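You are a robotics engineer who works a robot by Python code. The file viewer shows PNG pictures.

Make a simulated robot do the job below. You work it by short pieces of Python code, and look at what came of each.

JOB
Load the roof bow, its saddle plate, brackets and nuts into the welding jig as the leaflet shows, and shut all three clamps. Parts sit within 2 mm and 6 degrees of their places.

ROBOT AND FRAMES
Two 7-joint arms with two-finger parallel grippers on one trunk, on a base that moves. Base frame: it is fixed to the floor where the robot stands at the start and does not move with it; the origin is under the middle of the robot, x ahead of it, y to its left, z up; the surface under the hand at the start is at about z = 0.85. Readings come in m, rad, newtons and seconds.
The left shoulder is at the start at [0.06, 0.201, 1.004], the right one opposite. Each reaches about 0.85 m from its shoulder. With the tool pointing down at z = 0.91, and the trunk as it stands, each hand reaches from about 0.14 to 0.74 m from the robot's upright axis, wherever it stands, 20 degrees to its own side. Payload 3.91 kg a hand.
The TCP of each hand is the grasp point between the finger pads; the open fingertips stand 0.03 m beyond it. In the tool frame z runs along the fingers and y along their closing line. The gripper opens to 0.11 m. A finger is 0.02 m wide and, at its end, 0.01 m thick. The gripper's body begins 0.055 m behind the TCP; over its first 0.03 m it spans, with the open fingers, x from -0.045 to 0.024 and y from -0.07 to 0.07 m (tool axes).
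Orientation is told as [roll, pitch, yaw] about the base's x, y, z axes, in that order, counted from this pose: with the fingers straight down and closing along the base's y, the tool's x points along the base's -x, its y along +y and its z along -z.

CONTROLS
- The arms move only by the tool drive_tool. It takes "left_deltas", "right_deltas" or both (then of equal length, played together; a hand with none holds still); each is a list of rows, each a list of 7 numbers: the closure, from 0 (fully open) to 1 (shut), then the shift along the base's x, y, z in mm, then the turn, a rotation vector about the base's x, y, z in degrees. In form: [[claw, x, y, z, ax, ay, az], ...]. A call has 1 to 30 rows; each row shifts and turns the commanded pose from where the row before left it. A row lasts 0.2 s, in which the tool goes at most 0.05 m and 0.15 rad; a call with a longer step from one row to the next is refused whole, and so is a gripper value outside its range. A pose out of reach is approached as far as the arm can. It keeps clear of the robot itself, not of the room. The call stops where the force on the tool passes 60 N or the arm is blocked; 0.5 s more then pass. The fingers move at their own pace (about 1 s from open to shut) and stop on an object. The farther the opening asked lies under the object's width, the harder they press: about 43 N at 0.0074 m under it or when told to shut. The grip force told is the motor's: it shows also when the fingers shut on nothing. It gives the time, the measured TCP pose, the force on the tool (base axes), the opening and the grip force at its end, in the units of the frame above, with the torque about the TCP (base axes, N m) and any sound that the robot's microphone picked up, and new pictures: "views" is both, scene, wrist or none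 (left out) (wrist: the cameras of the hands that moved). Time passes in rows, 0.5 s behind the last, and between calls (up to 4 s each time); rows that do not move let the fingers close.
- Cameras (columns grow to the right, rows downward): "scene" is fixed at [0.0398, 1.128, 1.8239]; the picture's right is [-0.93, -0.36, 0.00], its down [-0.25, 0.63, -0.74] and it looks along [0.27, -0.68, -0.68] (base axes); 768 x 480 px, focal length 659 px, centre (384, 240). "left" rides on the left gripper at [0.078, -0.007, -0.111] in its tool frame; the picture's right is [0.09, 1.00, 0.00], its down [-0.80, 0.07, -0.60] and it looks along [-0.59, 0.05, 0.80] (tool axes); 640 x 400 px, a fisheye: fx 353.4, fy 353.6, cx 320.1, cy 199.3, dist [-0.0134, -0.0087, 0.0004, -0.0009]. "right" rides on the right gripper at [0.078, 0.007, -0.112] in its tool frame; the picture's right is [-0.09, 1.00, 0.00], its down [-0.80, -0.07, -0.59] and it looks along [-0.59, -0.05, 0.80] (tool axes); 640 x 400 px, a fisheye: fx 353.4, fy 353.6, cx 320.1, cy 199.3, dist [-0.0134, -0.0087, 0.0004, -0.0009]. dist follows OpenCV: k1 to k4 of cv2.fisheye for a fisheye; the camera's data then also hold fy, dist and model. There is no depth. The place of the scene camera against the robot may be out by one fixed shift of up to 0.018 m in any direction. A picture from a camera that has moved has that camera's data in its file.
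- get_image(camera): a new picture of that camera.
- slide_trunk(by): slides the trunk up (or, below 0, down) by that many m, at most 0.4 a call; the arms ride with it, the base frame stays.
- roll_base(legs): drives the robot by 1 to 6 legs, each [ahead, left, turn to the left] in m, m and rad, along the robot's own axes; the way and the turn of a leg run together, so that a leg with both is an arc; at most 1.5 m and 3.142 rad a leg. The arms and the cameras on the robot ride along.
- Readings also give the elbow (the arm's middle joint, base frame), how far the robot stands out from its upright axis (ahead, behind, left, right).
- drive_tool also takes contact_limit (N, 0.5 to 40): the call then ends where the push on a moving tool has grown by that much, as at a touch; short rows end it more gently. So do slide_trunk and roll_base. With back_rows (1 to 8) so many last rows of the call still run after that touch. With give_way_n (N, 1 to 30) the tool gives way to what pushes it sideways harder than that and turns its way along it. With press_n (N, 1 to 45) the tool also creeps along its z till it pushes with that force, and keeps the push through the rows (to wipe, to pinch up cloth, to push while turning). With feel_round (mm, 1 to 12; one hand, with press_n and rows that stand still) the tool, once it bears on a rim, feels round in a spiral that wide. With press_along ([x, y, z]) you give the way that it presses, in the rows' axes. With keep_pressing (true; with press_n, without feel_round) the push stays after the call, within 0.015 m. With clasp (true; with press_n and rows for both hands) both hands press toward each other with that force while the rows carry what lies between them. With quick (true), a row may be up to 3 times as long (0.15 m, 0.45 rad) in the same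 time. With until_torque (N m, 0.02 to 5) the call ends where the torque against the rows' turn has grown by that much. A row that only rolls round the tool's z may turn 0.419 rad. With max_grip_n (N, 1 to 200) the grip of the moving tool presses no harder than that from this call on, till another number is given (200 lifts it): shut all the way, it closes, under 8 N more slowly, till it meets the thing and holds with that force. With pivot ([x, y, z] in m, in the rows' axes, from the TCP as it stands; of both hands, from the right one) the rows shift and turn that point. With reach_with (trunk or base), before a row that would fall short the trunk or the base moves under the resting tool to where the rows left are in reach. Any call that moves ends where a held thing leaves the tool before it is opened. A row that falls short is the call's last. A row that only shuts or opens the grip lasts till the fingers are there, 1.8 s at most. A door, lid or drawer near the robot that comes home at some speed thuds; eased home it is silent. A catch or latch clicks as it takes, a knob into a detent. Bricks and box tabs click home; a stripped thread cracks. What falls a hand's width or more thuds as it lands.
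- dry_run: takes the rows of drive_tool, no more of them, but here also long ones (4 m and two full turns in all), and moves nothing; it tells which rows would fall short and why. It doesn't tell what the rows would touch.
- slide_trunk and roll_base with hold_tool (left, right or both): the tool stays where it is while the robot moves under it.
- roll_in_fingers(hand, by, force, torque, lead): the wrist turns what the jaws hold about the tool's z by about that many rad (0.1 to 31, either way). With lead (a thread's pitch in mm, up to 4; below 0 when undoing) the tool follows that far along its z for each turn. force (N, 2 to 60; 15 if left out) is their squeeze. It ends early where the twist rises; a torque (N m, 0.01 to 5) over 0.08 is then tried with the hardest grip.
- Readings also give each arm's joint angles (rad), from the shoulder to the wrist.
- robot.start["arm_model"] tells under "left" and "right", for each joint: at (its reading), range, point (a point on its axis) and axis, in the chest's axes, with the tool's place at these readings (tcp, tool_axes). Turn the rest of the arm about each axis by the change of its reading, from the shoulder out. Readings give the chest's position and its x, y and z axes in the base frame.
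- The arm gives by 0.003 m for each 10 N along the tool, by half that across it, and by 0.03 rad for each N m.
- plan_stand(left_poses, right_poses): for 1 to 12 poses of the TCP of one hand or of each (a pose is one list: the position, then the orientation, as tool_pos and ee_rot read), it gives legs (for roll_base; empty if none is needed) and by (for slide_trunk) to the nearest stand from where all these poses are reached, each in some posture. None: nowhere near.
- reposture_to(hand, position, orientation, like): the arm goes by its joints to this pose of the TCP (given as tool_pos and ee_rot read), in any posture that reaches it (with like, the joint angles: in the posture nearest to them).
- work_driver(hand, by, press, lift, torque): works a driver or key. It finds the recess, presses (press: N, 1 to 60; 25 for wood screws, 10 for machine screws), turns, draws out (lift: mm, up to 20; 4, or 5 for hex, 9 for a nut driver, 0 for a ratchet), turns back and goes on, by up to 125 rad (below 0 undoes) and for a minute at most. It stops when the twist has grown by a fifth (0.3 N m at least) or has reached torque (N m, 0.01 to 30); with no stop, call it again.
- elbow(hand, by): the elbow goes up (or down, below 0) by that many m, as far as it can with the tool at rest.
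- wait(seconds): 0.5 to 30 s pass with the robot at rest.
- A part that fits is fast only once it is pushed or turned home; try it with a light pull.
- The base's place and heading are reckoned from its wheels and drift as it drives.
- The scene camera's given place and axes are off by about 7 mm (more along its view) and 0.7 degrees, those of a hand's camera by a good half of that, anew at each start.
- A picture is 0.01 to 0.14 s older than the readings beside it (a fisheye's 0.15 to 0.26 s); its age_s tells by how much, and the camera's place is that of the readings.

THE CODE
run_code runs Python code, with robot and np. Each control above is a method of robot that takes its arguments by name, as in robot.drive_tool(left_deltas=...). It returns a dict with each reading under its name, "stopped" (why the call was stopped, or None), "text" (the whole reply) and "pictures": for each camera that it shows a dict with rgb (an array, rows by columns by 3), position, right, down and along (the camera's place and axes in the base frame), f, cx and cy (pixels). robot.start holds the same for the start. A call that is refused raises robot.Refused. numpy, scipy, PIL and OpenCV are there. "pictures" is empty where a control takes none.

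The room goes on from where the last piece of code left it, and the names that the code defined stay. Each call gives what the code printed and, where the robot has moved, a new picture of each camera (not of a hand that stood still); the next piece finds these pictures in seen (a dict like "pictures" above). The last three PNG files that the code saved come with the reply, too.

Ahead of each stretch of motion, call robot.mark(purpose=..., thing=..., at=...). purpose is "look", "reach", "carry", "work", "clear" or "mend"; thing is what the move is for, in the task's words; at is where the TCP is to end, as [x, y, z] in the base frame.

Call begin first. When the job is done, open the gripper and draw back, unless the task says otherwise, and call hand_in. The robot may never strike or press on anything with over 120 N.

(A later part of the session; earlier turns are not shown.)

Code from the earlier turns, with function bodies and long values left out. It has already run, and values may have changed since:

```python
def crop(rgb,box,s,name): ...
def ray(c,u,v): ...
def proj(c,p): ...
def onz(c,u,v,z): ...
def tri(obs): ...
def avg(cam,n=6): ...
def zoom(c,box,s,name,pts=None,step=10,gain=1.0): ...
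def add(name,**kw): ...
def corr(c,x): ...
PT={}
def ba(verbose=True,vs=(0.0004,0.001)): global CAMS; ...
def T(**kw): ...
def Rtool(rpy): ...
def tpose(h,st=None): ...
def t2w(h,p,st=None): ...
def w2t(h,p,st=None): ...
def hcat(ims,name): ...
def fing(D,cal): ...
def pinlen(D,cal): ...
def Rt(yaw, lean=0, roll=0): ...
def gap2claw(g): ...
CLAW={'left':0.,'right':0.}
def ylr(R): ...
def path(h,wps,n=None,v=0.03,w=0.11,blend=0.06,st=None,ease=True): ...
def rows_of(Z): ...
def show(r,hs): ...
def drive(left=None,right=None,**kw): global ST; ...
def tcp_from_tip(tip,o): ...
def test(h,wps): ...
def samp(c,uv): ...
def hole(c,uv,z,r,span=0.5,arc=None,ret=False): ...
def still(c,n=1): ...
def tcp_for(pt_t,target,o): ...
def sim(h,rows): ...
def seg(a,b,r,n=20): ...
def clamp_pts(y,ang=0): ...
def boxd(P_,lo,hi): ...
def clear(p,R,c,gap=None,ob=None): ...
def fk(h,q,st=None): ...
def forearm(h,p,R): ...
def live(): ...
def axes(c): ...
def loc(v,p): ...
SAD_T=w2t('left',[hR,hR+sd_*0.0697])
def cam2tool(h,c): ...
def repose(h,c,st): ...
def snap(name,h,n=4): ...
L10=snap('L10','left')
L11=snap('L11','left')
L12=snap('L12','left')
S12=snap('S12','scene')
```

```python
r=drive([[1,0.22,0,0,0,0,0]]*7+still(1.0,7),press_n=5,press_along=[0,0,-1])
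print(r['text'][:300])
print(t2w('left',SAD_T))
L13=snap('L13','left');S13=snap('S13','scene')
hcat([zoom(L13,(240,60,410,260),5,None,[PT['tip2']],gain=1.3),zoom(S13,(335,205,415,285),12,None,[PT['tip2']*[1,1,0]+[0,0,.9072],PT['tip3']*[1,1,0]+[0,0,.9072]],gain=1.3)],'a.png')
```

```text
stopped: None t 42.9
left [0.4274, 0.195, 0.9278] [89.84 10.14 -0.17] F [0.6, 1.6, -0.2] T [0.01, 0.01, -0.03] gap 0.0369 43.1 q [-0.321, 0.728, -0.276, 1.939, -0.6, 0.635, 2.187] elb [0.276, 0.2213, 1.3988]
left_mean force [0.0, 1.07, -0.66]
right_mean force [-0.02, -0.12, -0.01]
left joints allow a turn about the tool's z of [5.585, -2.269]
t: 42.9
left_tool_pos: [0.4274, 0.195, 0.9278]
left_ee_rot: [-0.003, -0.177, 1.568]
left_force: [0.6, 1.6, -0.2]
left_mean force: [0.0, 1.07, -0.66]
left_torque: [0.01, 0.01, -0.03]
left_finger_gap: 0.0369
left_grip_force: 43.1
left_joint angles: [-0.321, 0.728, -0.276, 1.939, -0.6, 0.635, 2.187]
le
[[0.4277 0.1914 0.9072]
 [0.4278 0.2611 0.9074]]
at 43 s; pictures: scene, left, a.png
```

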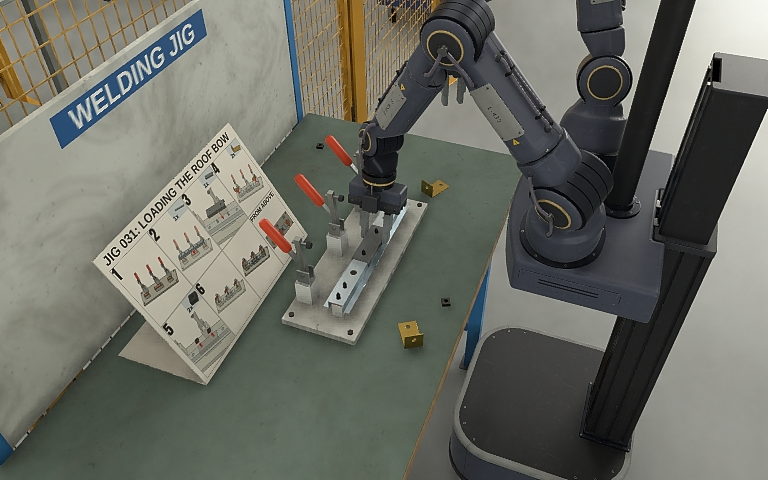

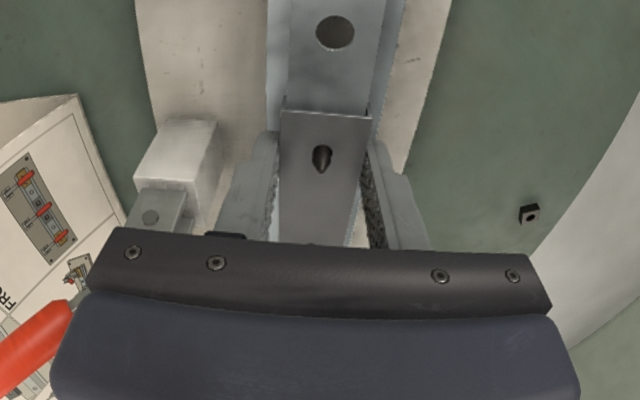

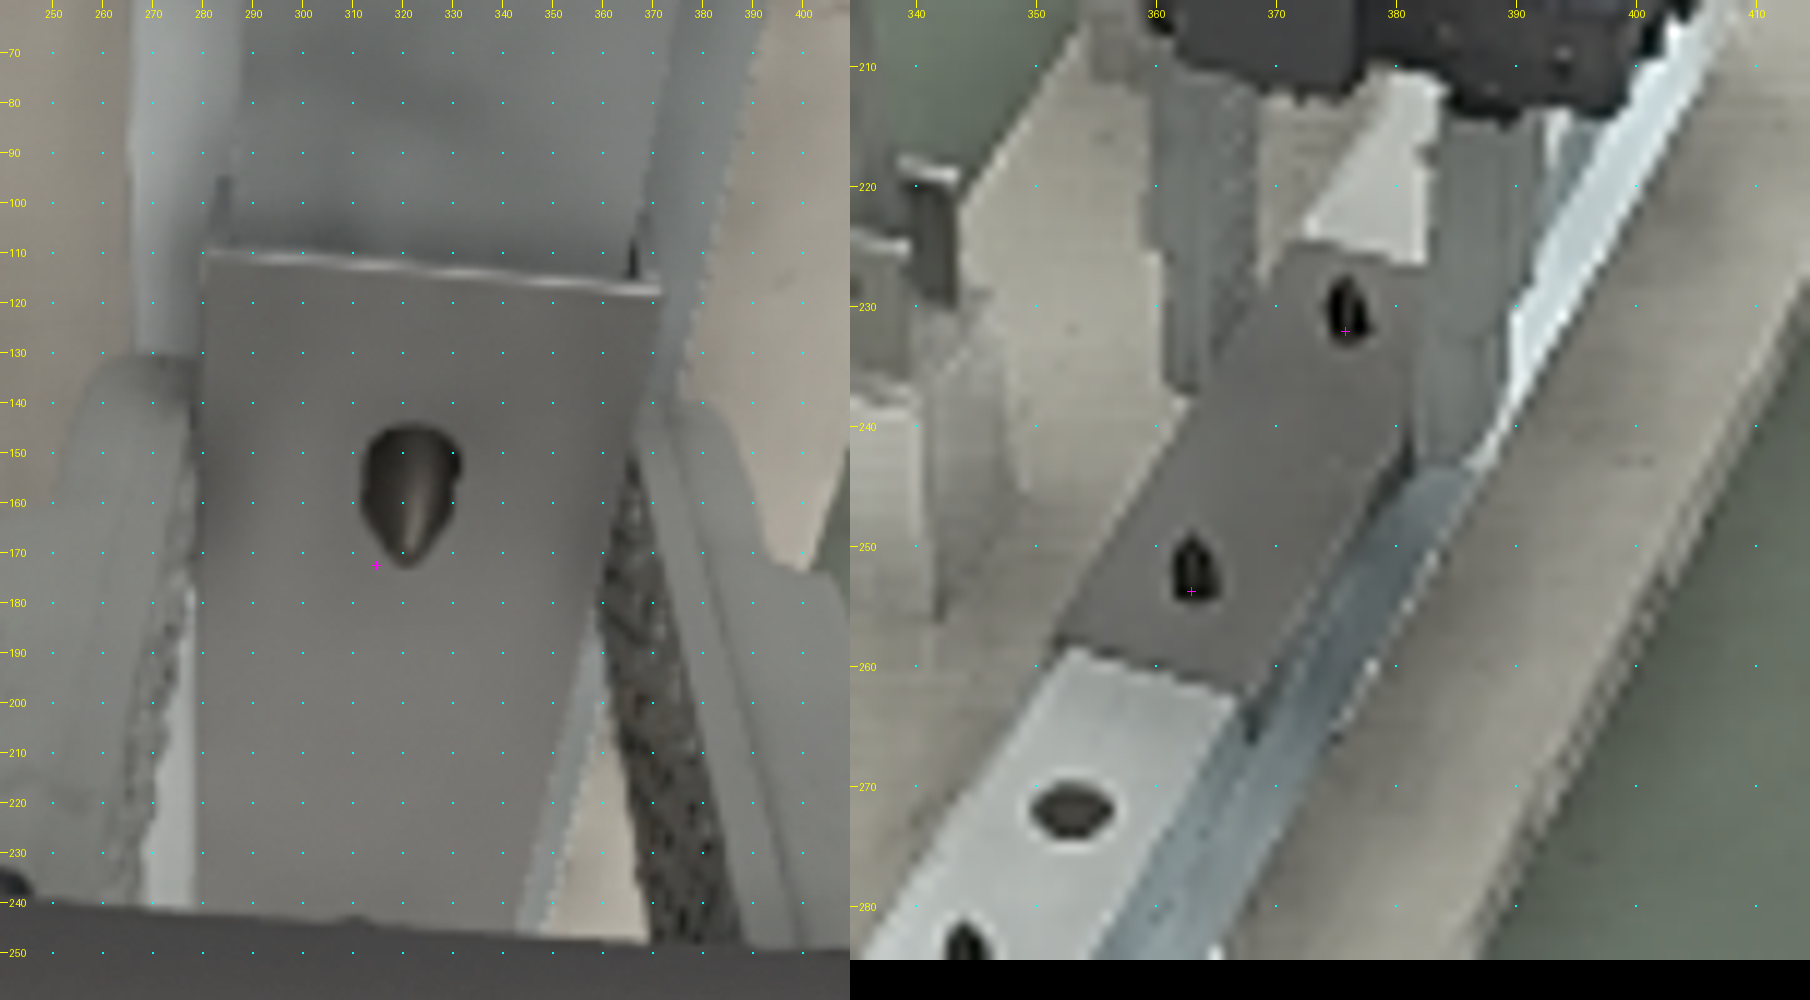

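```python
def brgeo(h0,h1):
    d=h1-h0;d[2]=0;d/=np.linalg.norm(d);return h1+0.0193*d,np.degrees(np.arctan2(d[1],d[0]))
uB,aB=brgeo(PT['brB0'],PT['brB1']);uA,aA=brgeo(PT['brA0'],PT['brA1']);print(uB,aB,uA,aA)
oB=(aB-90,5,0);oA=(aA+90,5,0)
preB=tcp_from_tip([uB[0],uB[1],0.905],oB);preA=tcp_from_tip([uA[0],uA[1],0.905],oA)
p,R=tpose('left');c=gap2claw(.054);CLAW['left']=c;c2=gap2claw(.018)
ll=still(c,1)+path('left',[(p-R[:,2]*.04,None,c),([.39,.21,.99],(80,9,0),c),(preB+[0,0,.035],oB,c2),(preB,oB,c2)],v=.03,w=.11,blend=.04)
rr=still(CLAW['right'],1)+path('right',[(preA+[0,0,.035],oA,c2),(preA,oA,c2)],n=len(ll)-1,blend=.08)
cl=[clear(p,R,c) for p,R,c in sim('left',ll)];print(len(ll),np.round(cl,3));print(np.round([p for p,R,c in sim('left',ll)],3))
t=robot.dry_run(left_deltas=ll+[[c2,0,0,-40,0,0,0]],right_deltas=rr+[[c2,0,0,-40,0,0,0]])['text'];print(t)
if min(cl)>.009 and t.startswith('every'):
    robot.mark(purpose='clear',thing='saddle plate',at=(p-R[:,2]*.04).tolist())
    r=drive(ll[:1])
    robot.mark(purpose='reach',thing='brackets',at=(preB-[0,0,.04]).tolist())
    r=drive(ll[1:],rr[1:])
    L14=snap('L14','left');R14=snap('R14','right')
    zoom(L14,(0,0,640,280),2.7,'a.png',live(),step=20)
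    zoom(R14,(0,0,640,280),2.7,'b.png',live(),step=20)
```

```text
[0.2697 0.4059 0.8503] 122.98958564806799 [ 0.3924 -0.0335  0.8502] 64.70277065651679
15 [0.016 0.016 0.018 0.029 0.042 0.053 0.068 0.088 0.11  0.129 0.139 0.152 0.163 0.164 0.165]
[[0.427 0.195 0.928]
 [0.427 0.193 0.937]
 [0.426 0.191 0.956]
 [0.412 0.197 0.976]
 [0.391 0.212 0.987]
 [0.374 0.235 0.987]
 [0.359 0.26  0.985]
 [0.343 0.284 0.982]
 [0.327 0.309 0.98 ]
 [0.312 0.334 0.977]
 [0.296 0.359 0.975]
 [0.28  0.384 0.972]
 [0.269 0.402 0.961]
 [0.268 0.404 0.945]
 [0.268 0.404 0.935]]
every row is in reach
stopped: None t 43.6
left [0.4292, 0.1964, 0.9287] [89.84 10.14 -0.17] F [0.3, 1.1, 1.1] T [0.0, -0.01, 0.01] gap 0.0542 0.0 q [-0.321, 0.73, -0.276, 1.939, -0.6, 0.635, 2.189] elb [0.2754, 0.2209, 1.3969]
left_mean force [-0.16, 0.8, -0.35]
right_mean force [0.1, -0.25, -0.1]
left joints allow a turn about the tool's z of [5.585, -2.269]
stopped: None t 47.4
left [0.2698, 0.4052, 0.9356] [33.12  4.76  0.11] F [0.6, 0.5, -0.6] T [0.01, 0.02, 0.0] gap 0.0187 0.0 q [0.476, 0.267, -0.304, 2.278, -0.518, 0.318, 0.278] elb [0.1419, 0.351, 1.4262]
right [0.3935, -0.0355, 0.9361] [154.47   4.87   0.29] F [0.4, -0.7, 0.6] T [-0.01, 0.02, 0.0] gap 0.0197 0.1 q [-0.225, 0.829, 0.234, 1.883, -0.646, 0.763, -1.737] elb [0.3054, -0.2273, 1.3685]
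left joints allow a turn about the tool's z of [3.665, -4.363]
right joints allow a turn about the tool's z of [6.109, -1.571]
at 47 s; pictures: scene, right, left, a.png, b.png
```

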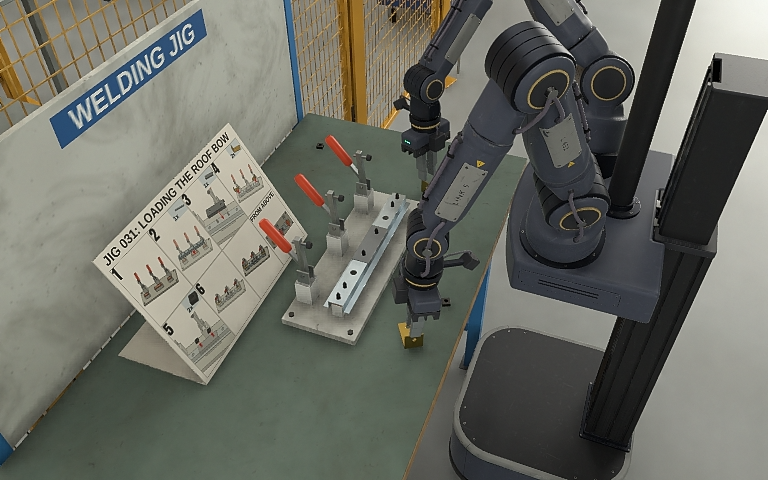

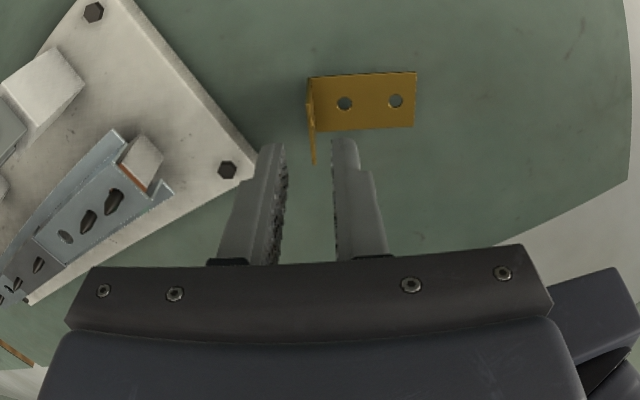

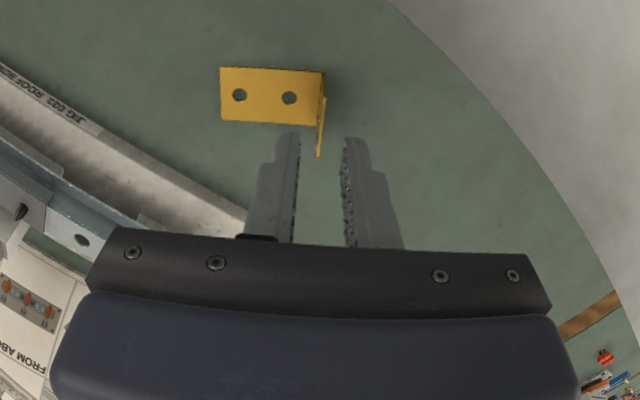

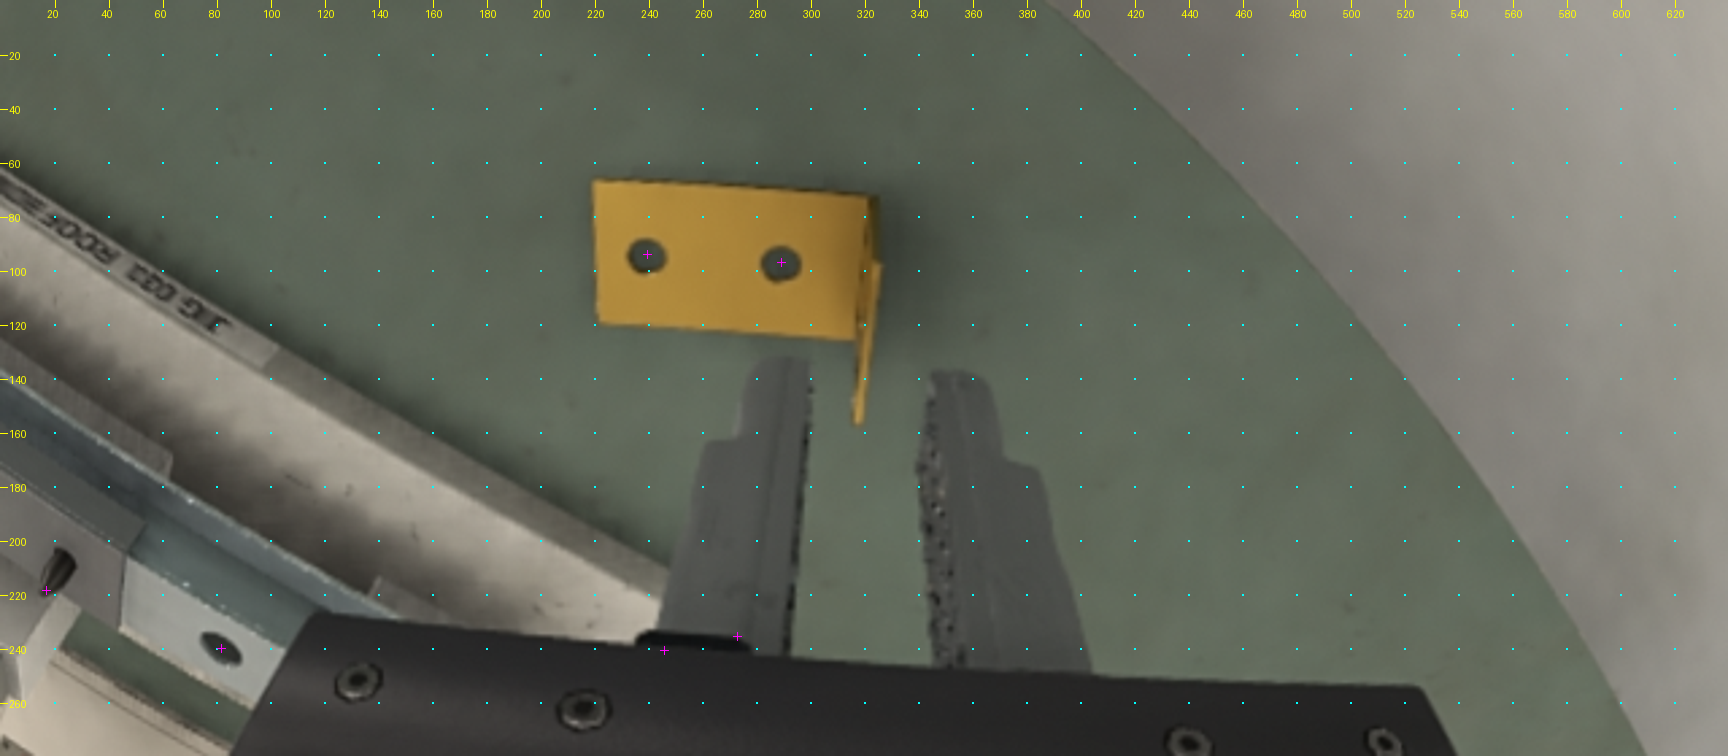

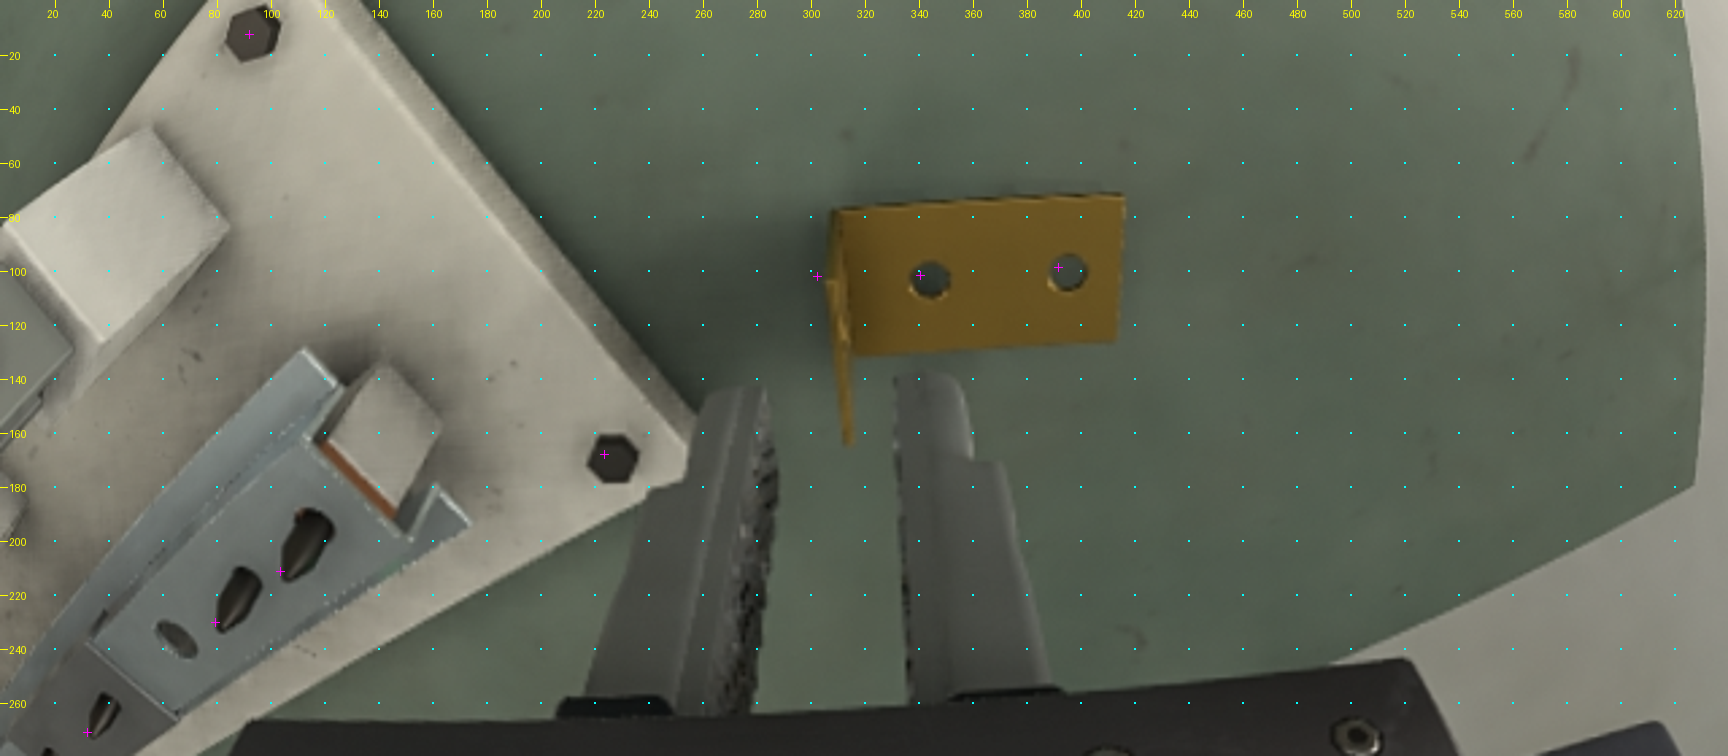

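```python
add('brB0',L14=hole(L14,(238.8,94.7),.8503,.0044,span=.3));add('brB1',L14=hole(L14,(288.7,97.3),.8503,.0044,span=.3))
add('sb5',L14=hole(L14,(81.5,240),.9055,.0067,span=.3));add('tip3',L14=(16.5,219.5))
add('brA0',R14=hole(R14,(395,100.5),.8503,.0044,span=.3));add('brA1',R14=hole(R14,(344,103.3),.8503,.0044,span=.3))
add('boltFR',R14=(92.7,12.3));add('boltNR',R14=(226.2,170));add('tip0',R14=(105.5,213.3));add('tip1',R14=(81.2,232.3));add('tip2',R14=(33.2,272.3));add('brA_top1',R14=(307.2,104))
ba(['tip','br','nut'],vs=(0.0008,0.003))
uB,aB=brgeo(*loc('L14',[PT['brB0'],PT['brB1']]));uA,aA=brgeo(*loc('R14',[PT['brA0'],PT['brA1']]));print(uB,aB,uA,aA)
oB=(aB-90,5,0);oA=(aA+90,5,0)
gB=tcp_from_tip([uB[0],uB[1],0.8655],oB);gA=tcp_from_tip([uA[0],uA[1],0.8655],oA);c=gap2claw(.012)
ll=path('left',[(gB,oB,c)],n=5);rr=path('right',[(gA,oA,c)],n=5)
print(np.sum(ll,0),np.sum(rr,0))
robot.mark(purpose='reach',thing='brackets',at=gB.tolist())
r=drive(ll+still(1.0,2),rr+still(1.0,2))
L15=snap('L15','left');R15=snap('R15','right')
hcat([zoom(L15,(170,90,390,250),4,None,live()),zoom(R15,(240,90,460,250),4,None,live())],'a.png')
```

```text
hole [239.06  94.52] [0.2971 0.3646 0.8503] dia 8.9 rms 0.14
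  hole [288.77  97.48] [0.2808 0.3899 0.8503] dia 9.0 rms 0.14
  hole [ 81.32 240.03] [0.4311 0.3153 0.9055] dia 13.3 rms 0.32
  hole [395.19 100.51] [ 0.3692 -0.0795  0.8503] dia 8.8 rms 0.24
  hole [344.19 103.14] [ 0.3823 -0.0524  0.8503] dia 8.7 rms 0.18
scene [  3.2  -7.  -23.8  -8.   -6.7   9.1] sd [3.  2.9 3.1 2.  2.1 2.1]
left [-0.8  0.8 -2.6 -1.4  4.  -6.7] sd [0.5 0.5 0.7 2.3 1.6 1.7]
right [ 5.1 -1.3  3.6  2.2  3.4 -3.4] sd [0.4 0.5 0.6 1.9 1.8 1.7]
tip0 [0.4294 0.0682 0.9196] [0.4 0.5 0.6] {'S0': (0.0, -0.0), 'L0': (-0.1, 0.1), 'R0': (0.6, 0.2), 'L1': (-0.2, -0.2), 'L3': (-0.1, -0.1), 'L5': (-0.1, -0.2), 'R6': (-0.6, -0.0), 'R14': (0.1, 0.1)}
tip1 [0.4296 0.098  0.9197] [0.4 0.5 0.6] {'S0': (0.1, 0.2), 'L0': (-0.7, -0.1), 'R0': (0.2, 0.2), 'L1': (0.0, -0.1), 'L3': (0.1, -0.0), 'L5': (0.1, -0.2), 'R14': (-0.1, -0.1)}
tip2 [0.4298 0.1929 0.9198] [0.4 0.5 0.7] {'S0': (-0.0, -0.0), 'L0': (-0.2, 0.2), 'R0': (0.0, 0.0), 'L1': (0.5, -0.1), 'L3': (0.5, -0.0), 'R4': (0.0, 0.0), 'L5': (0.5, -0.1), 'L8': (0.1, -0.6), 'R14': (-0.0, 0.1)}
tip3 [0.43   0.263  0.9197] [0.5 0.4 0.7] {'S0': (-0.0, 0.0), 'L0': (-0.2, 0.0), 'R0': (-0.1, -0.1), 'L1': (0.0, -0.1), 'L3': (0.0, 0.1), 'R5': (-0.1, 0.6), 'L5': (0.1, 0.0), 'L14': (-0.0, -0.3)}
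tip4 [0.43   0.3578 0.9196] [0.6 0.5 0.7] {'S0': (-0.1, 0.0), 'L0': (0.1, 0.3), 'R0': (-0.4, -0.6), 'L1': (-0.1, -0.1), 'L3': (-0.1, 0.0), 'R5': (0.0, 0.3), 'L5': (-0.1, 0.0)}
tip5 [0.4298 0.3878 0.9196] [0.6 0.5 0.7] {'S0': (-0.0, 0.1), 'L0': (0.4, -0.1), 'R0': (-0.2, -0.4), 'L1': (-0.1, 0.1), 'L3': (-0.2, 0.3), 'R5': (0.3, 0.0), 'L5': (-0.1, 0.3)}
brA_top1 [ 0.4081 -0.0414  0.8843] [0.5 0.5 0.7] {'S0': (0.0, 0.1), 'L0': (-0.3, -0.2), 'R0': (-0.1, -0.4), 'R1': (-0.1, 0.2), 'R6': (0.2, -0.0), 'R14': (-0.2, -0.0)}
nut2 [ 0.7132 -0.1211  0.8555] [1.3 1.1 1.5] {'L0': (0.2, -0.1), 'R0': (-0.0, 0.0), 'S1': (0.0, -0.3)}
brB0 [0.2967 0.3645 0.8504] [0.6 0.5 0.8] {'L1': (0.1, 0.1), 'S0': (0.2, -0.0), 'L3': (0.0, 0.1), 'R3': (0.1, -0.1), 'R5': (-0.0, 0.1), 'L8': (0.1, -0.1), 'L14': (0.0, 0.0)}
brA1 [ 0.3841 -0.0511  0.8505] [0.5 0.5 0.8] {'R1': (-0.1, -0.0), 'R0': (-0.0, -0.0), 'R2': (-0.1, 0.0), 'R14': (-0.0, 0.1)}
brA0 [ 0.3713 -0.0782  0.8505] [0.5 0.5 0.8] {'R2': (0.1, -0.1), 'R0': (-0.1, 0.0), 'R6': (-0.3, 0.1), 'R14': (0.1, -0.1)}
brB1 [0.2804 0.3897 0.8505] [0.6 0.6 0.9] {'R3': (-0.0, 0.2), 'L1': (0.0, -0.1), 'L8': (-0.0, -0.1), 'L14': (-0.0, -0.0)}
nut1 [0.2465 0.2797 0.8568] [0.7 0.7 0.9] {'R3': (0.1, -0.1), 'S0': (0.2, 0.0), 'R5': (-0.2, -0.1), 'L8': (-0.0, 0.3)}
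[0.2701 0.406  0.8507] 122.90420391876133 [ 0.3913 -0.0351  0.8518] 64.56309303381765
[  4.3455  -1.8725  -0.6173 -40.2142   0.0374  -0.2672  -0.2225] [  4.3455   0.115   -0.6847 -40.7142   0.3135  -0.0056   0.069 ]
stopped: None t 49.7
left [0.2665, 0.4049, 0.8947] [33.12  5.1   0.  ] F [-0.6, -0.3, 0.2] T [0.0, 0.0, 0.04] gap 0.0012 43.0 q [0.478, 0.419, -0.361, 2.279, -0.553, 0.148, 0.314] elb [0.1833, 0.3648, 1.4031]
right [0.3938, -0.0363, 0.8947] [154.47   5.1   -0.34] F [0.3, -0.5, 0.2] T [-0.03, 0.06, -0.04] gap 0.0012 43.0 q [-0.222, 0.923, 0.185, 1.881, -0.705, 0.658, -1.707] elb [0.324, -0.2143, 1.3457]
left_mean force [0.04, -0.19, 0.1]
right_mean force [0.46, 0.13, 0.41]
left joints allow a turn about the tool's z of [4.014, -4.363]
right joints allow a turn about the tool's z of [6.109, -1.571]
at 50 s; pictures: scene, right, left, a.png
```

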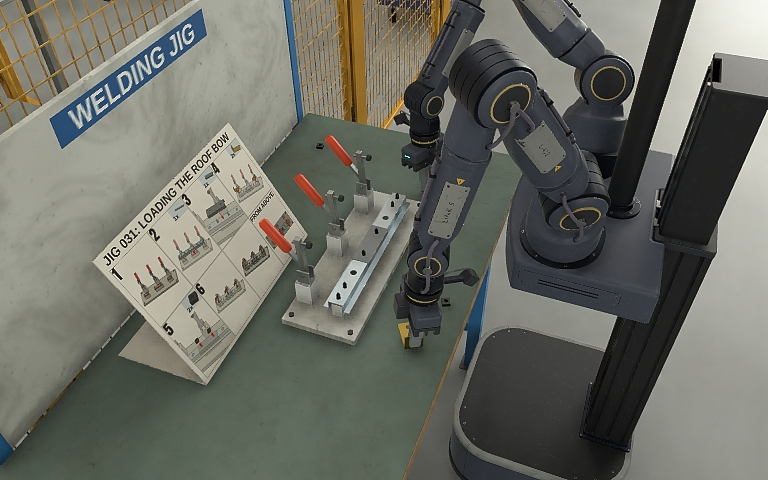

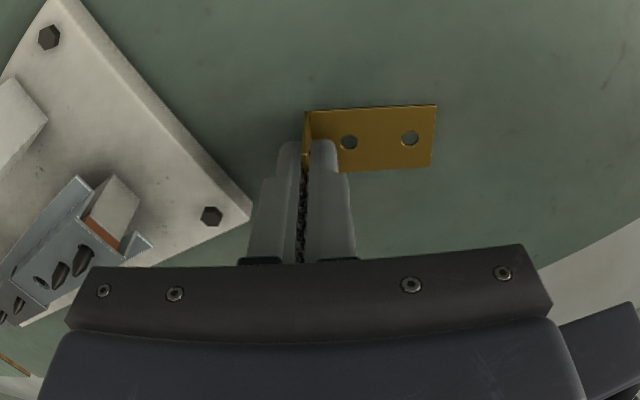

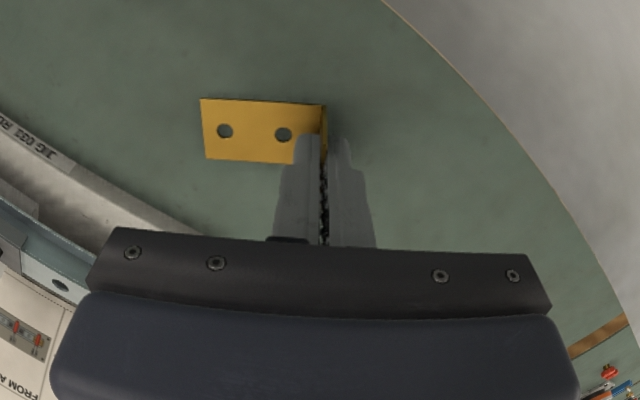

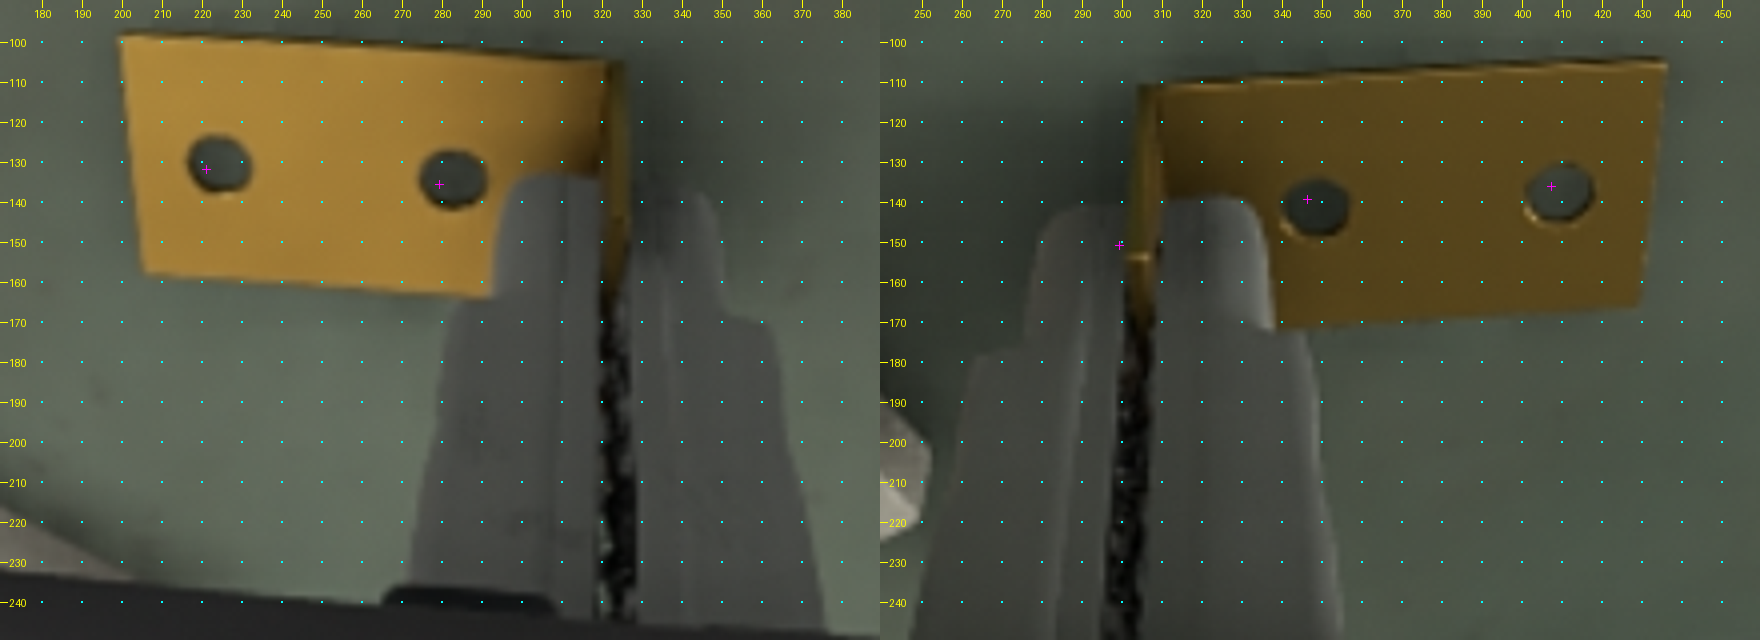

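```python
BL=np.array([hole(L15,uv,.8505,.0044,span=.3,ret=True)[1] for uv in[(224.3,130.6),(282.8,134.5)]]);BR=np.array([hole(R15,uv,.8505,.0044,span=.3,ret=True)[1] for uv in[(409.5,137.7),(348.7,141.5)]])
print(np.linalg.norm(BL[0]-BL[1]),np.linalg.norm(BR[0]-BR[1]),np.linalg.norm(PT['brB0']-PT['brB1']),np.linalg.norm(PT['brA0']-PT['brA1']))
BL_T=w2t('left',BL);BR_T=w2t('right',BR);print(BL_T,BR_T)
oj=(-0.1,5,0)
tL=(PT['tip4']+PT['tip5'])/2;tR=(PT['tip0']+PT['tip1'])/2
hL=tcp_for(BL_T.mean(0),[tL[0],tL[1],.9255],oj);hR=tcp_for(BR_T.mean(0),[tR[0],tR[1],.9255],oj)
pl,_=tpose('left');pr,_=tpose('right')
rr=path('right',[(pr+[0,0,.05],oA,1),([.395,-.005,.99],(25,5,0),1),(hR+[0,0,.018],oj,1),(hR,oj,1)],v=.025,w=.14,blend=.02);print(len(rr))
ll=path('left',[(pl+[0,0,.06],oB,1),([.35,.406,.995],(14,5,0),1),(hL+[0,0,.018],oj,1),(hL,oj,1)],n=len(rr),blend=.04)
c1=[clear(p,R,c) for p,R,c in sim('left',ll)];c2=[clear(p,R,c) for p,R,c in sim('right',rr)];print(np.round(c1,3),np.round(c2,3))
print(np.round([(p+R@BR_T[0]) for p,R,c in sim('right',rr)][-8:],3))
t=robot.dry_run(left_deltas=ll,right_deltas=rr)['text'];print(t)
if min(c1+c2)>.012 and t.startswith('every'):
    robot.mark(purpose='carry',thing='brackets',at=(hL-[0,0,.018]).tolist())
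    r=drive(ll,rr)
    L16=snap('L16','left');R16=snap('R16','right')
    zoom(L16,(0,60,360,260),5,'a.png',live());zoom(R16,(280,60,640,260),5,'b.png',live())
    print(t2w('left',BL_T),t2w('right',BR_T))
```

```text
hole [224.39 130.76] [0.295  0.3656 0.8505] dia 8.7 rms 0.11
  hole [282.85 134.55] [0.2788 0.3908 0.8505] dia 8.8 rms 0.12
  hole [409.65 137.99] [ 0.3697 -0.0787  0.8505] dia 8.6 rms 0.18
  hole [348.69 141.66] [ 0.3825 -0.0515  0.8505] dia 8.3 rms 0.17
0.029949433537844423 0.03000641949749458 0.03006177447906248 0.029954887727063593
[[ 0.0016 -0.0485  0.0442]
 [ 0.0014 -0.0185  0.0443]] [[0.0004 0.0489 0.044 ]
 [0.0003 0.0189 0.0442]]
25
[0.164 0.166 0.168 0.167 0.166 0.164 0.161 0.155 0.146 0.137 0.128 0.12  0.113 0.105 0.098 0.09  0.08  0.071 0.063 0.054 0.047 0.039 0.031 0.026
 0.024] [0.073 0.074 0.074 0.075 0.075 0.072 0.07  0.07  0.072 0.076 0.081 0.084 0.084 0.085 0.086 0.089 0.091 0.091 0.088 0.082 0.068 0.052 0.04  0.03
 0.024]
[[0.366 0.031 0.941]
 [0.372 0.036 0.943]
 [0.379 0.044 0.945]
 [0.394 0.06  0.945]
 [0.409 0.077 0.945]
 [0.424 0.093 0.942]
 [0.429 0.097 0.933]
 [0.429 0.098 0.926]]
every row is in reach
stopped: None t 55.2
left [0.429, 0.4059, 0.97] [-0.46  4.87 -0.11] F [-1.0, -0.4, 0.0] T [0.0, 0.0, -0.01] gap 0.0012 42.9 q [0.459, 0.456, -0.016, 1.796, -0.421, 0.689, -0.195] elb [0.1945, 0.3644, 1.4004]
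right [0.4262, 0.051, 0.9697] [0.52 4.93 0.23] F [-0.5, 0.0, 0.1] T [-0.02, -0.01, 0.02] gap 0.0012 43.1 q [-0.935, 0.934, -0.44, 1.7, 0.031, 0.695, 0.588] elb [0.2206, -0.0657, 1.3992]
left joints allow a turn about the tool's z of [3.142, -4.363]
right joints allow a turn about the tool's z of [3.142, -4.363]
[[0.4308 0.3573 0.9259]
 [0.4313 0.3873 0.9258]] [[0.4291 0.1001 0.926 ]
 [0.4295 0.0701 0.9257]]
at 55 s; pictures: scene, right, left, a.png, b.png
```

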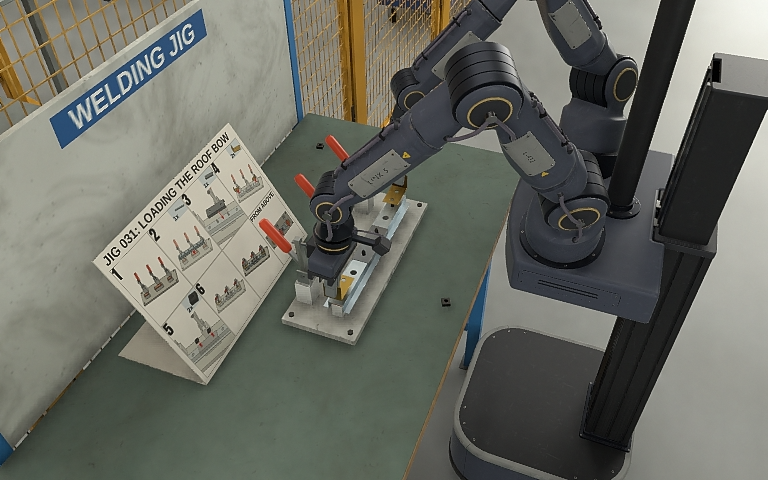

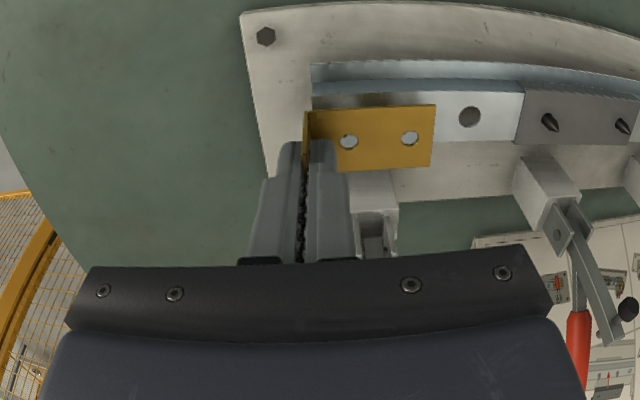

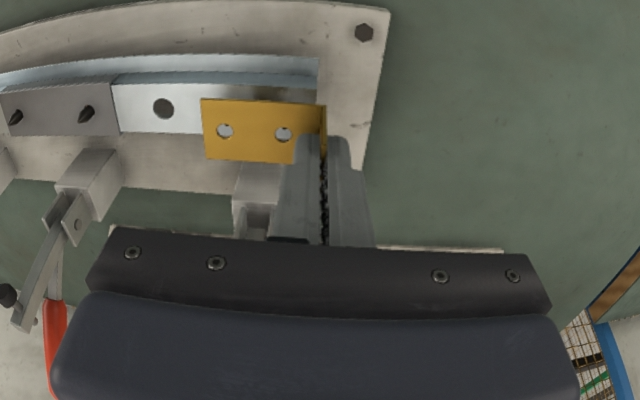

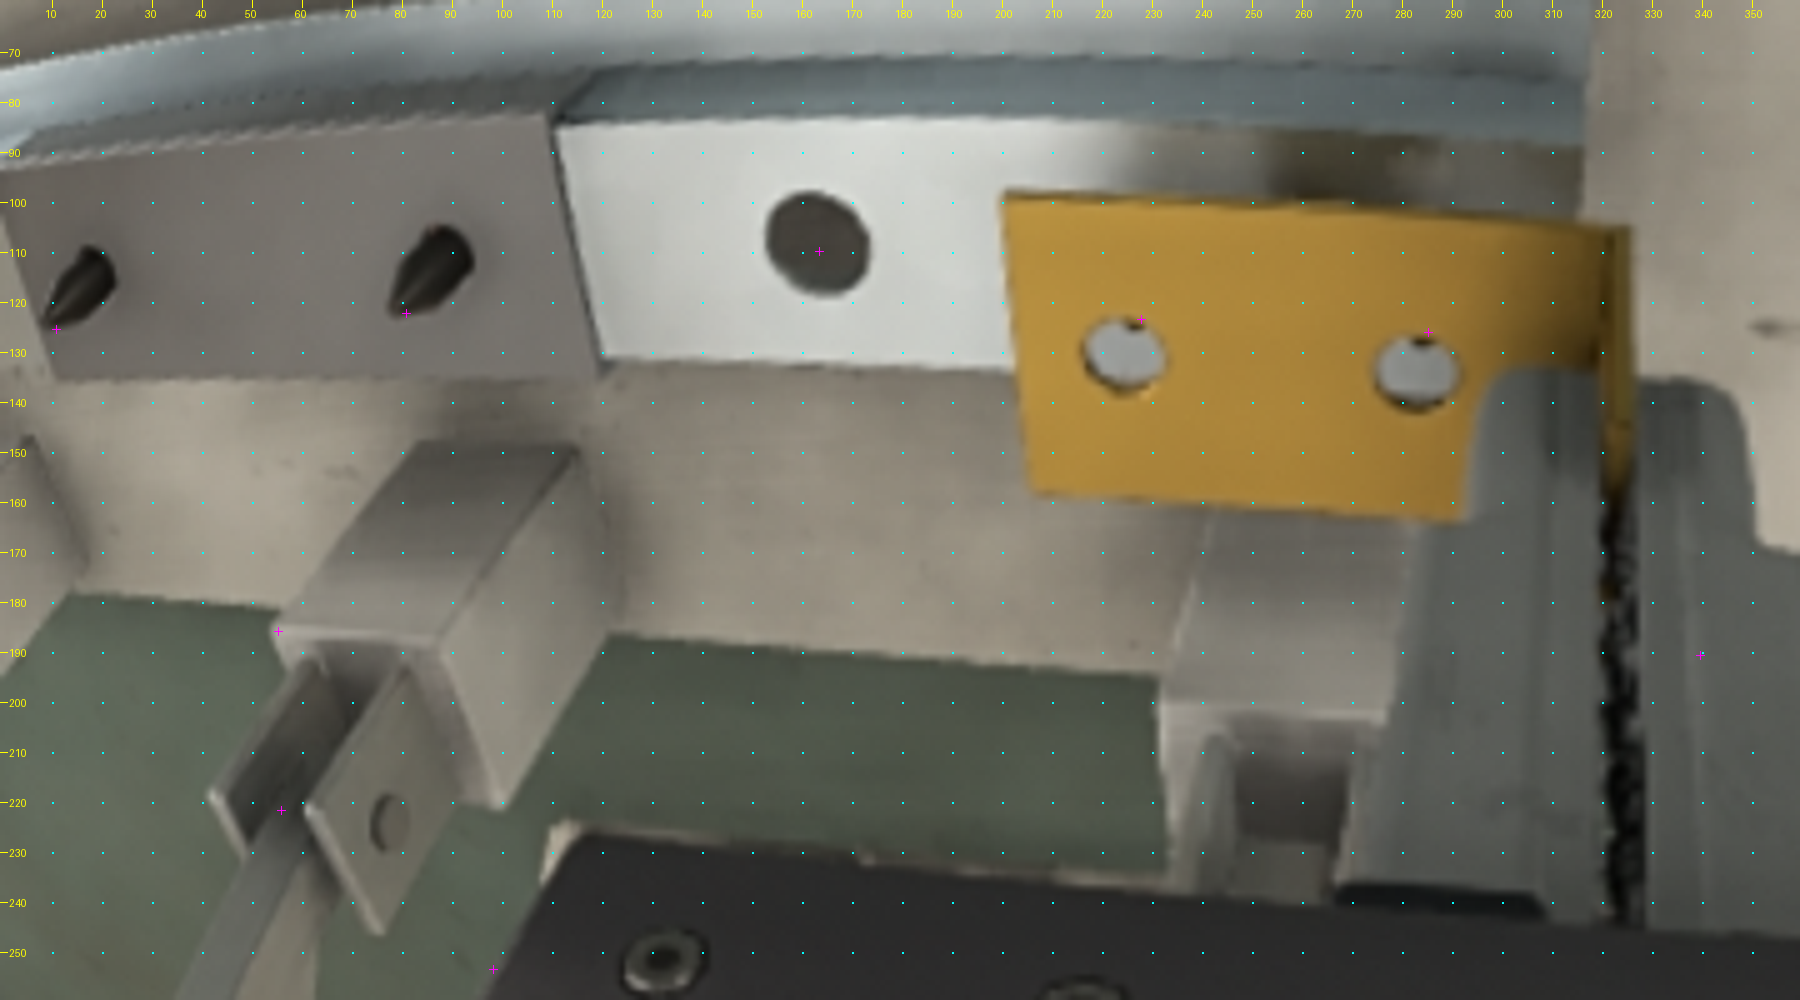

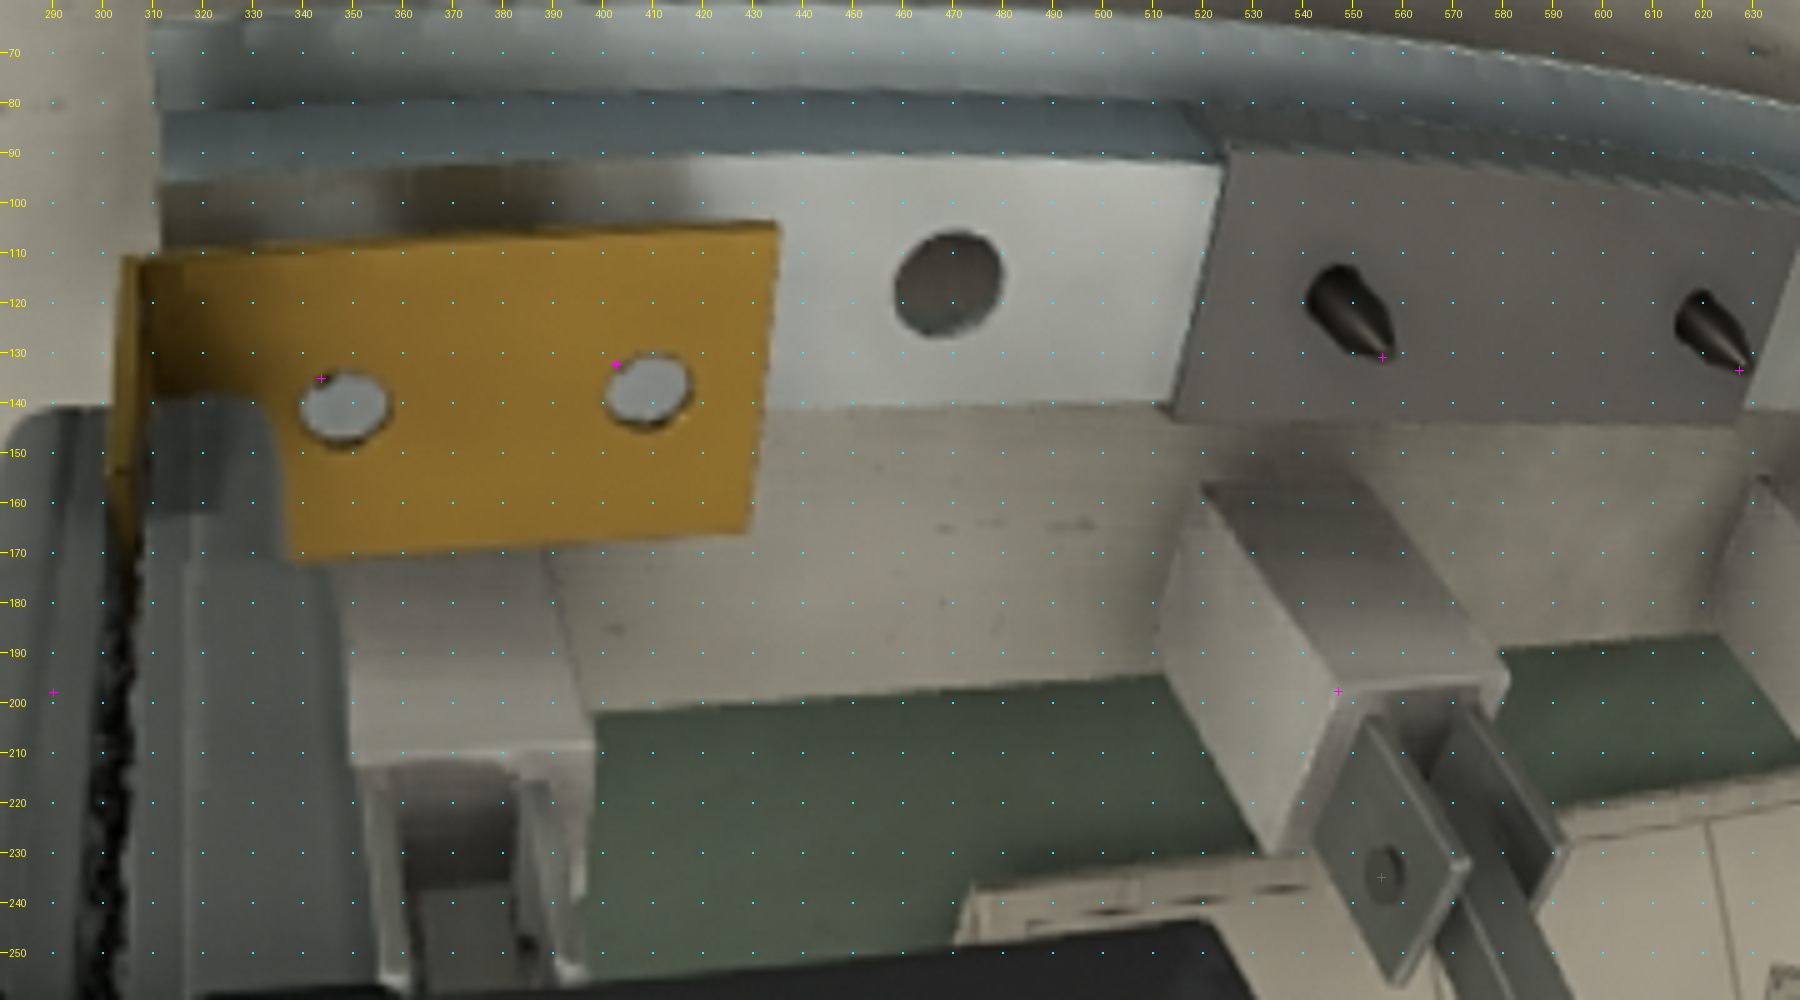

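```python
add('tip4',L16=(226.5,123.8));add('tip5',L16=(283.7,127));add('tip3',L16=(79,120.8),R16=(628.7,132));add('tip2',L16=(9.3,123.8),R16=(557,129.8))
add('tip0',R16=(343.5,134.3));add('tip1',R16=(402.5,132));add('pivM',R16=(556.3,234.5));add('postM',R16=(547,197),L16=(53.5,185))
add('sb5',L16=hole(L16,(163,108),.9055,.0067,span=.3));add('boltNL',L16=(364,33.3));add('boltNR',R16=(265.7,36.7));add('pivMp',L16=(77.5,224),S0=(333.6,228))
ba(['tip0','tip1','tip4','tip5','piv','bolt'],vs=(0.0008,0.003))
dL=loc('L16',[PT['tip4'],PT['tip5']])-t2w('left',BL_T);dR=loc('R16',[PT['tip1'],PT['tip0']])-t2w('right',BR_T);print(dL*1000,dR*1000)
```

```text
hole [162.96 108.43] [0.4293 0.315  0.9055] dia 13.6 rms 0.08
scene [  3.1  -7.4 -24.2  -8.3  -6.6   9.2] sd [3.  2.9 3.1 2.  2.1 2.1]
left [-0.9  0.8 -2.5 -1.3  4.4 -7. ] sd [0.4 0.5 0.7 2.2 1.6 1.7]
right [ 5.3 -1.3  3.5  1.8  2.8 -3.1] sd [0.4 0.4 0.6 1.8 1.7 1.6]
boltNR [0.3896 0.0282 0.8659] [0.4 0.4 0.7] {'S0': (-0.0, 0.1), 'L0': (0.2, -0.5), 'R0': (0.1, 0.0), 'R1': (0.4, 0.2), 'L1': (-0.1, 0.2), 'L3': (-0.1, 0.2), 'L5': (-0.1, 0.0), 'R6': (0.4, 0.0), 'R14': (-0.1, -0.2), 'R16': (-0.3, -0.0)}
boltFR [0.5138 0.0277 0.8661] [0.5 0.4 0.7] {'L0': (0.2, 0.6), 'R0': (-0.3, -0.2), 'R1': (-0.0, -0.5), 'L1': (0.1, 1.0), 'L3': (0.2, 1.0), 'L5': (0.2, 0.7), 'L6': (-0.0, -0.1), 'R6': (0.4, -0.0), 'L7': (0.0, 0.1), 'R14': (0.2, 0.1)}
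boltNL [0.3901 0.4281 0.866 ] [0.6 0.6 0.7] {'S0': (-0.1, 0.1), 'L0': (0.1, 0.3), 'R0': (0.3, 0.2), 'R5': (0.1, -0.0), 'L16': (-0.1, -0.2)}
boltFL [0.5147 0.4277 0.866 ] [0.8 0.7 0.7] {'S0': (0.0, 0.1), 'L0': (-0.0, 0.0)}
tip0 [0.4293 0.0681 0.9197] [0.4 0.4 0.6] {'S0': (0.0, -0.1), 'L0': (-0.1, 0.1), 'R0': (0.5, 0.2), 'L1': (-0.2, -0.2), 'L3': (-0.2, -0.1), 'L5': (-0.2, -0.2), 'R6': (-0.5, -0.1), 'R14': (0.2, 0.1), 'R16': (0.1, 0.1)}
tip1 [0.4296 0.0978 0.9199] [0.4 0.4 0.6] {'S0': (0.1, 0.1), 'L0': (-0.9, 0.0), 'R0': (0.0, 0.3), 'L1': (-0.1, -0.1), 'L3': (0.0, 0.1), 'L5': (-0.0, -0.1), 'R14': (-0.1, -0.2), 'R16': (0.2, -0.3)}
tip4 [0.4299 0.3577 0.9198] [0.5 0.4 0.6] {'S0': (-0.1, -0.0), 'L0': (0.1, 0.2), 'R0': (-0.4, -0.6), 'L1': (-0.1, -0.1), 'L3': (-0.1, 0.1), 'R5': (0.0, 0.3), 'L5': (-0.1, 0.1), 'L16': (0.1, -0.1)}
tip5 [0.4298 0.3876 0.9198] [0.5 0.5 0.6] {'S0': (-0.0, 0.0), 'L0': (0.2, -0.1), 'R0': (-0.2, -0.4), 'L1': (-0.2, 0.2), 'L3': (-0.2, 0.4), 'R5': (0.2, -0.0), 'L5': (-0.2, 0.5), 'L16': (0.2, -0.1)}
pivM [0.5048 0.215  0.9345] [0.6 0.7 1. ] {'R3': (0.2, 0.0), 'R0': (-0.5, 0.0), 'R5': (-0.2, -0.4), 'L8': (-0.1, 0.3), 'R16': (0.0, -0.1)}
pivMp [0.5041 0.2409 0.9349] [2.1 2.2 2. ] {'L16': (-0.1, 0.0), 'S0': (-0.1, 0.5)}
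[[-1.0911 -0.0247 -5.3945]
 [-1.4326 -0.0087 -5.3219]] [[ 0.0023 -2.1814 -6.1067]
 [-0.6634 -1.9714 -5.964 ]]
at 55 s; pictures: none, as the robot has not moved
```

```python
ll=[[1,-1.4,0,0,0,0,.45]]+still(1.0,10);rr=[[1,-0.75,-1.9,0,0,0,-.9]]+still(1.0,10)
r=drive(ll,rr,press_n=4,press_along=[0,0,-1])
print(t2w('left',BL_T),t2w('right',BR_T))
L17=snap('L17','left');R17=snap('R17','right')
zoom(L17,(100,60,360,200),6,'a.png',live());zoom(R17,(280,60,540,200),6,'b.png',live())
```

```text
stopped: None t 57.7
left [0.428, 0.4056, 0.9553] [0.06 4.7  0.17] F [-1.3, 0.9, 0.7] T [0.06, 0.06, -0.01] gap 0.0012 42.8 q [0.461, 0.485, -0.026, 1.801, -0.429, 0.654, -0.182] elb [0.2016, 0.373, 1.3901]
right [0.4261, 0.0478, 0.9543] [-0.52  4.81 -0.17] F [-0.1, -1.1, -0.8] T [-0.04, 0.0, -0.01] gap 0.0012 42.9 q [-0.923, 0.969, -0.436, 1.705, 0.04, 0.66, 0.599] elb [0.2283, -0.0592, 1.3939]
left_mean force [-0.7, 0.42, -0.08]
right_mean force [0.05, -0.26, -0.58]
left joints allow a turn about the tool's z of [3.316, -4.363]
right joints allow a turn about the tool's z of [3.142, -4.363]
[[0.4301 0.3572 0.9109]
 [0.4303 0.3872 0.911 ]] [[0.4298 0.0965 0.9102]
 [0.4297 0.0665 0.9101]]
at 58 s; pictures: scene, right, left, a.png, b.png
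```

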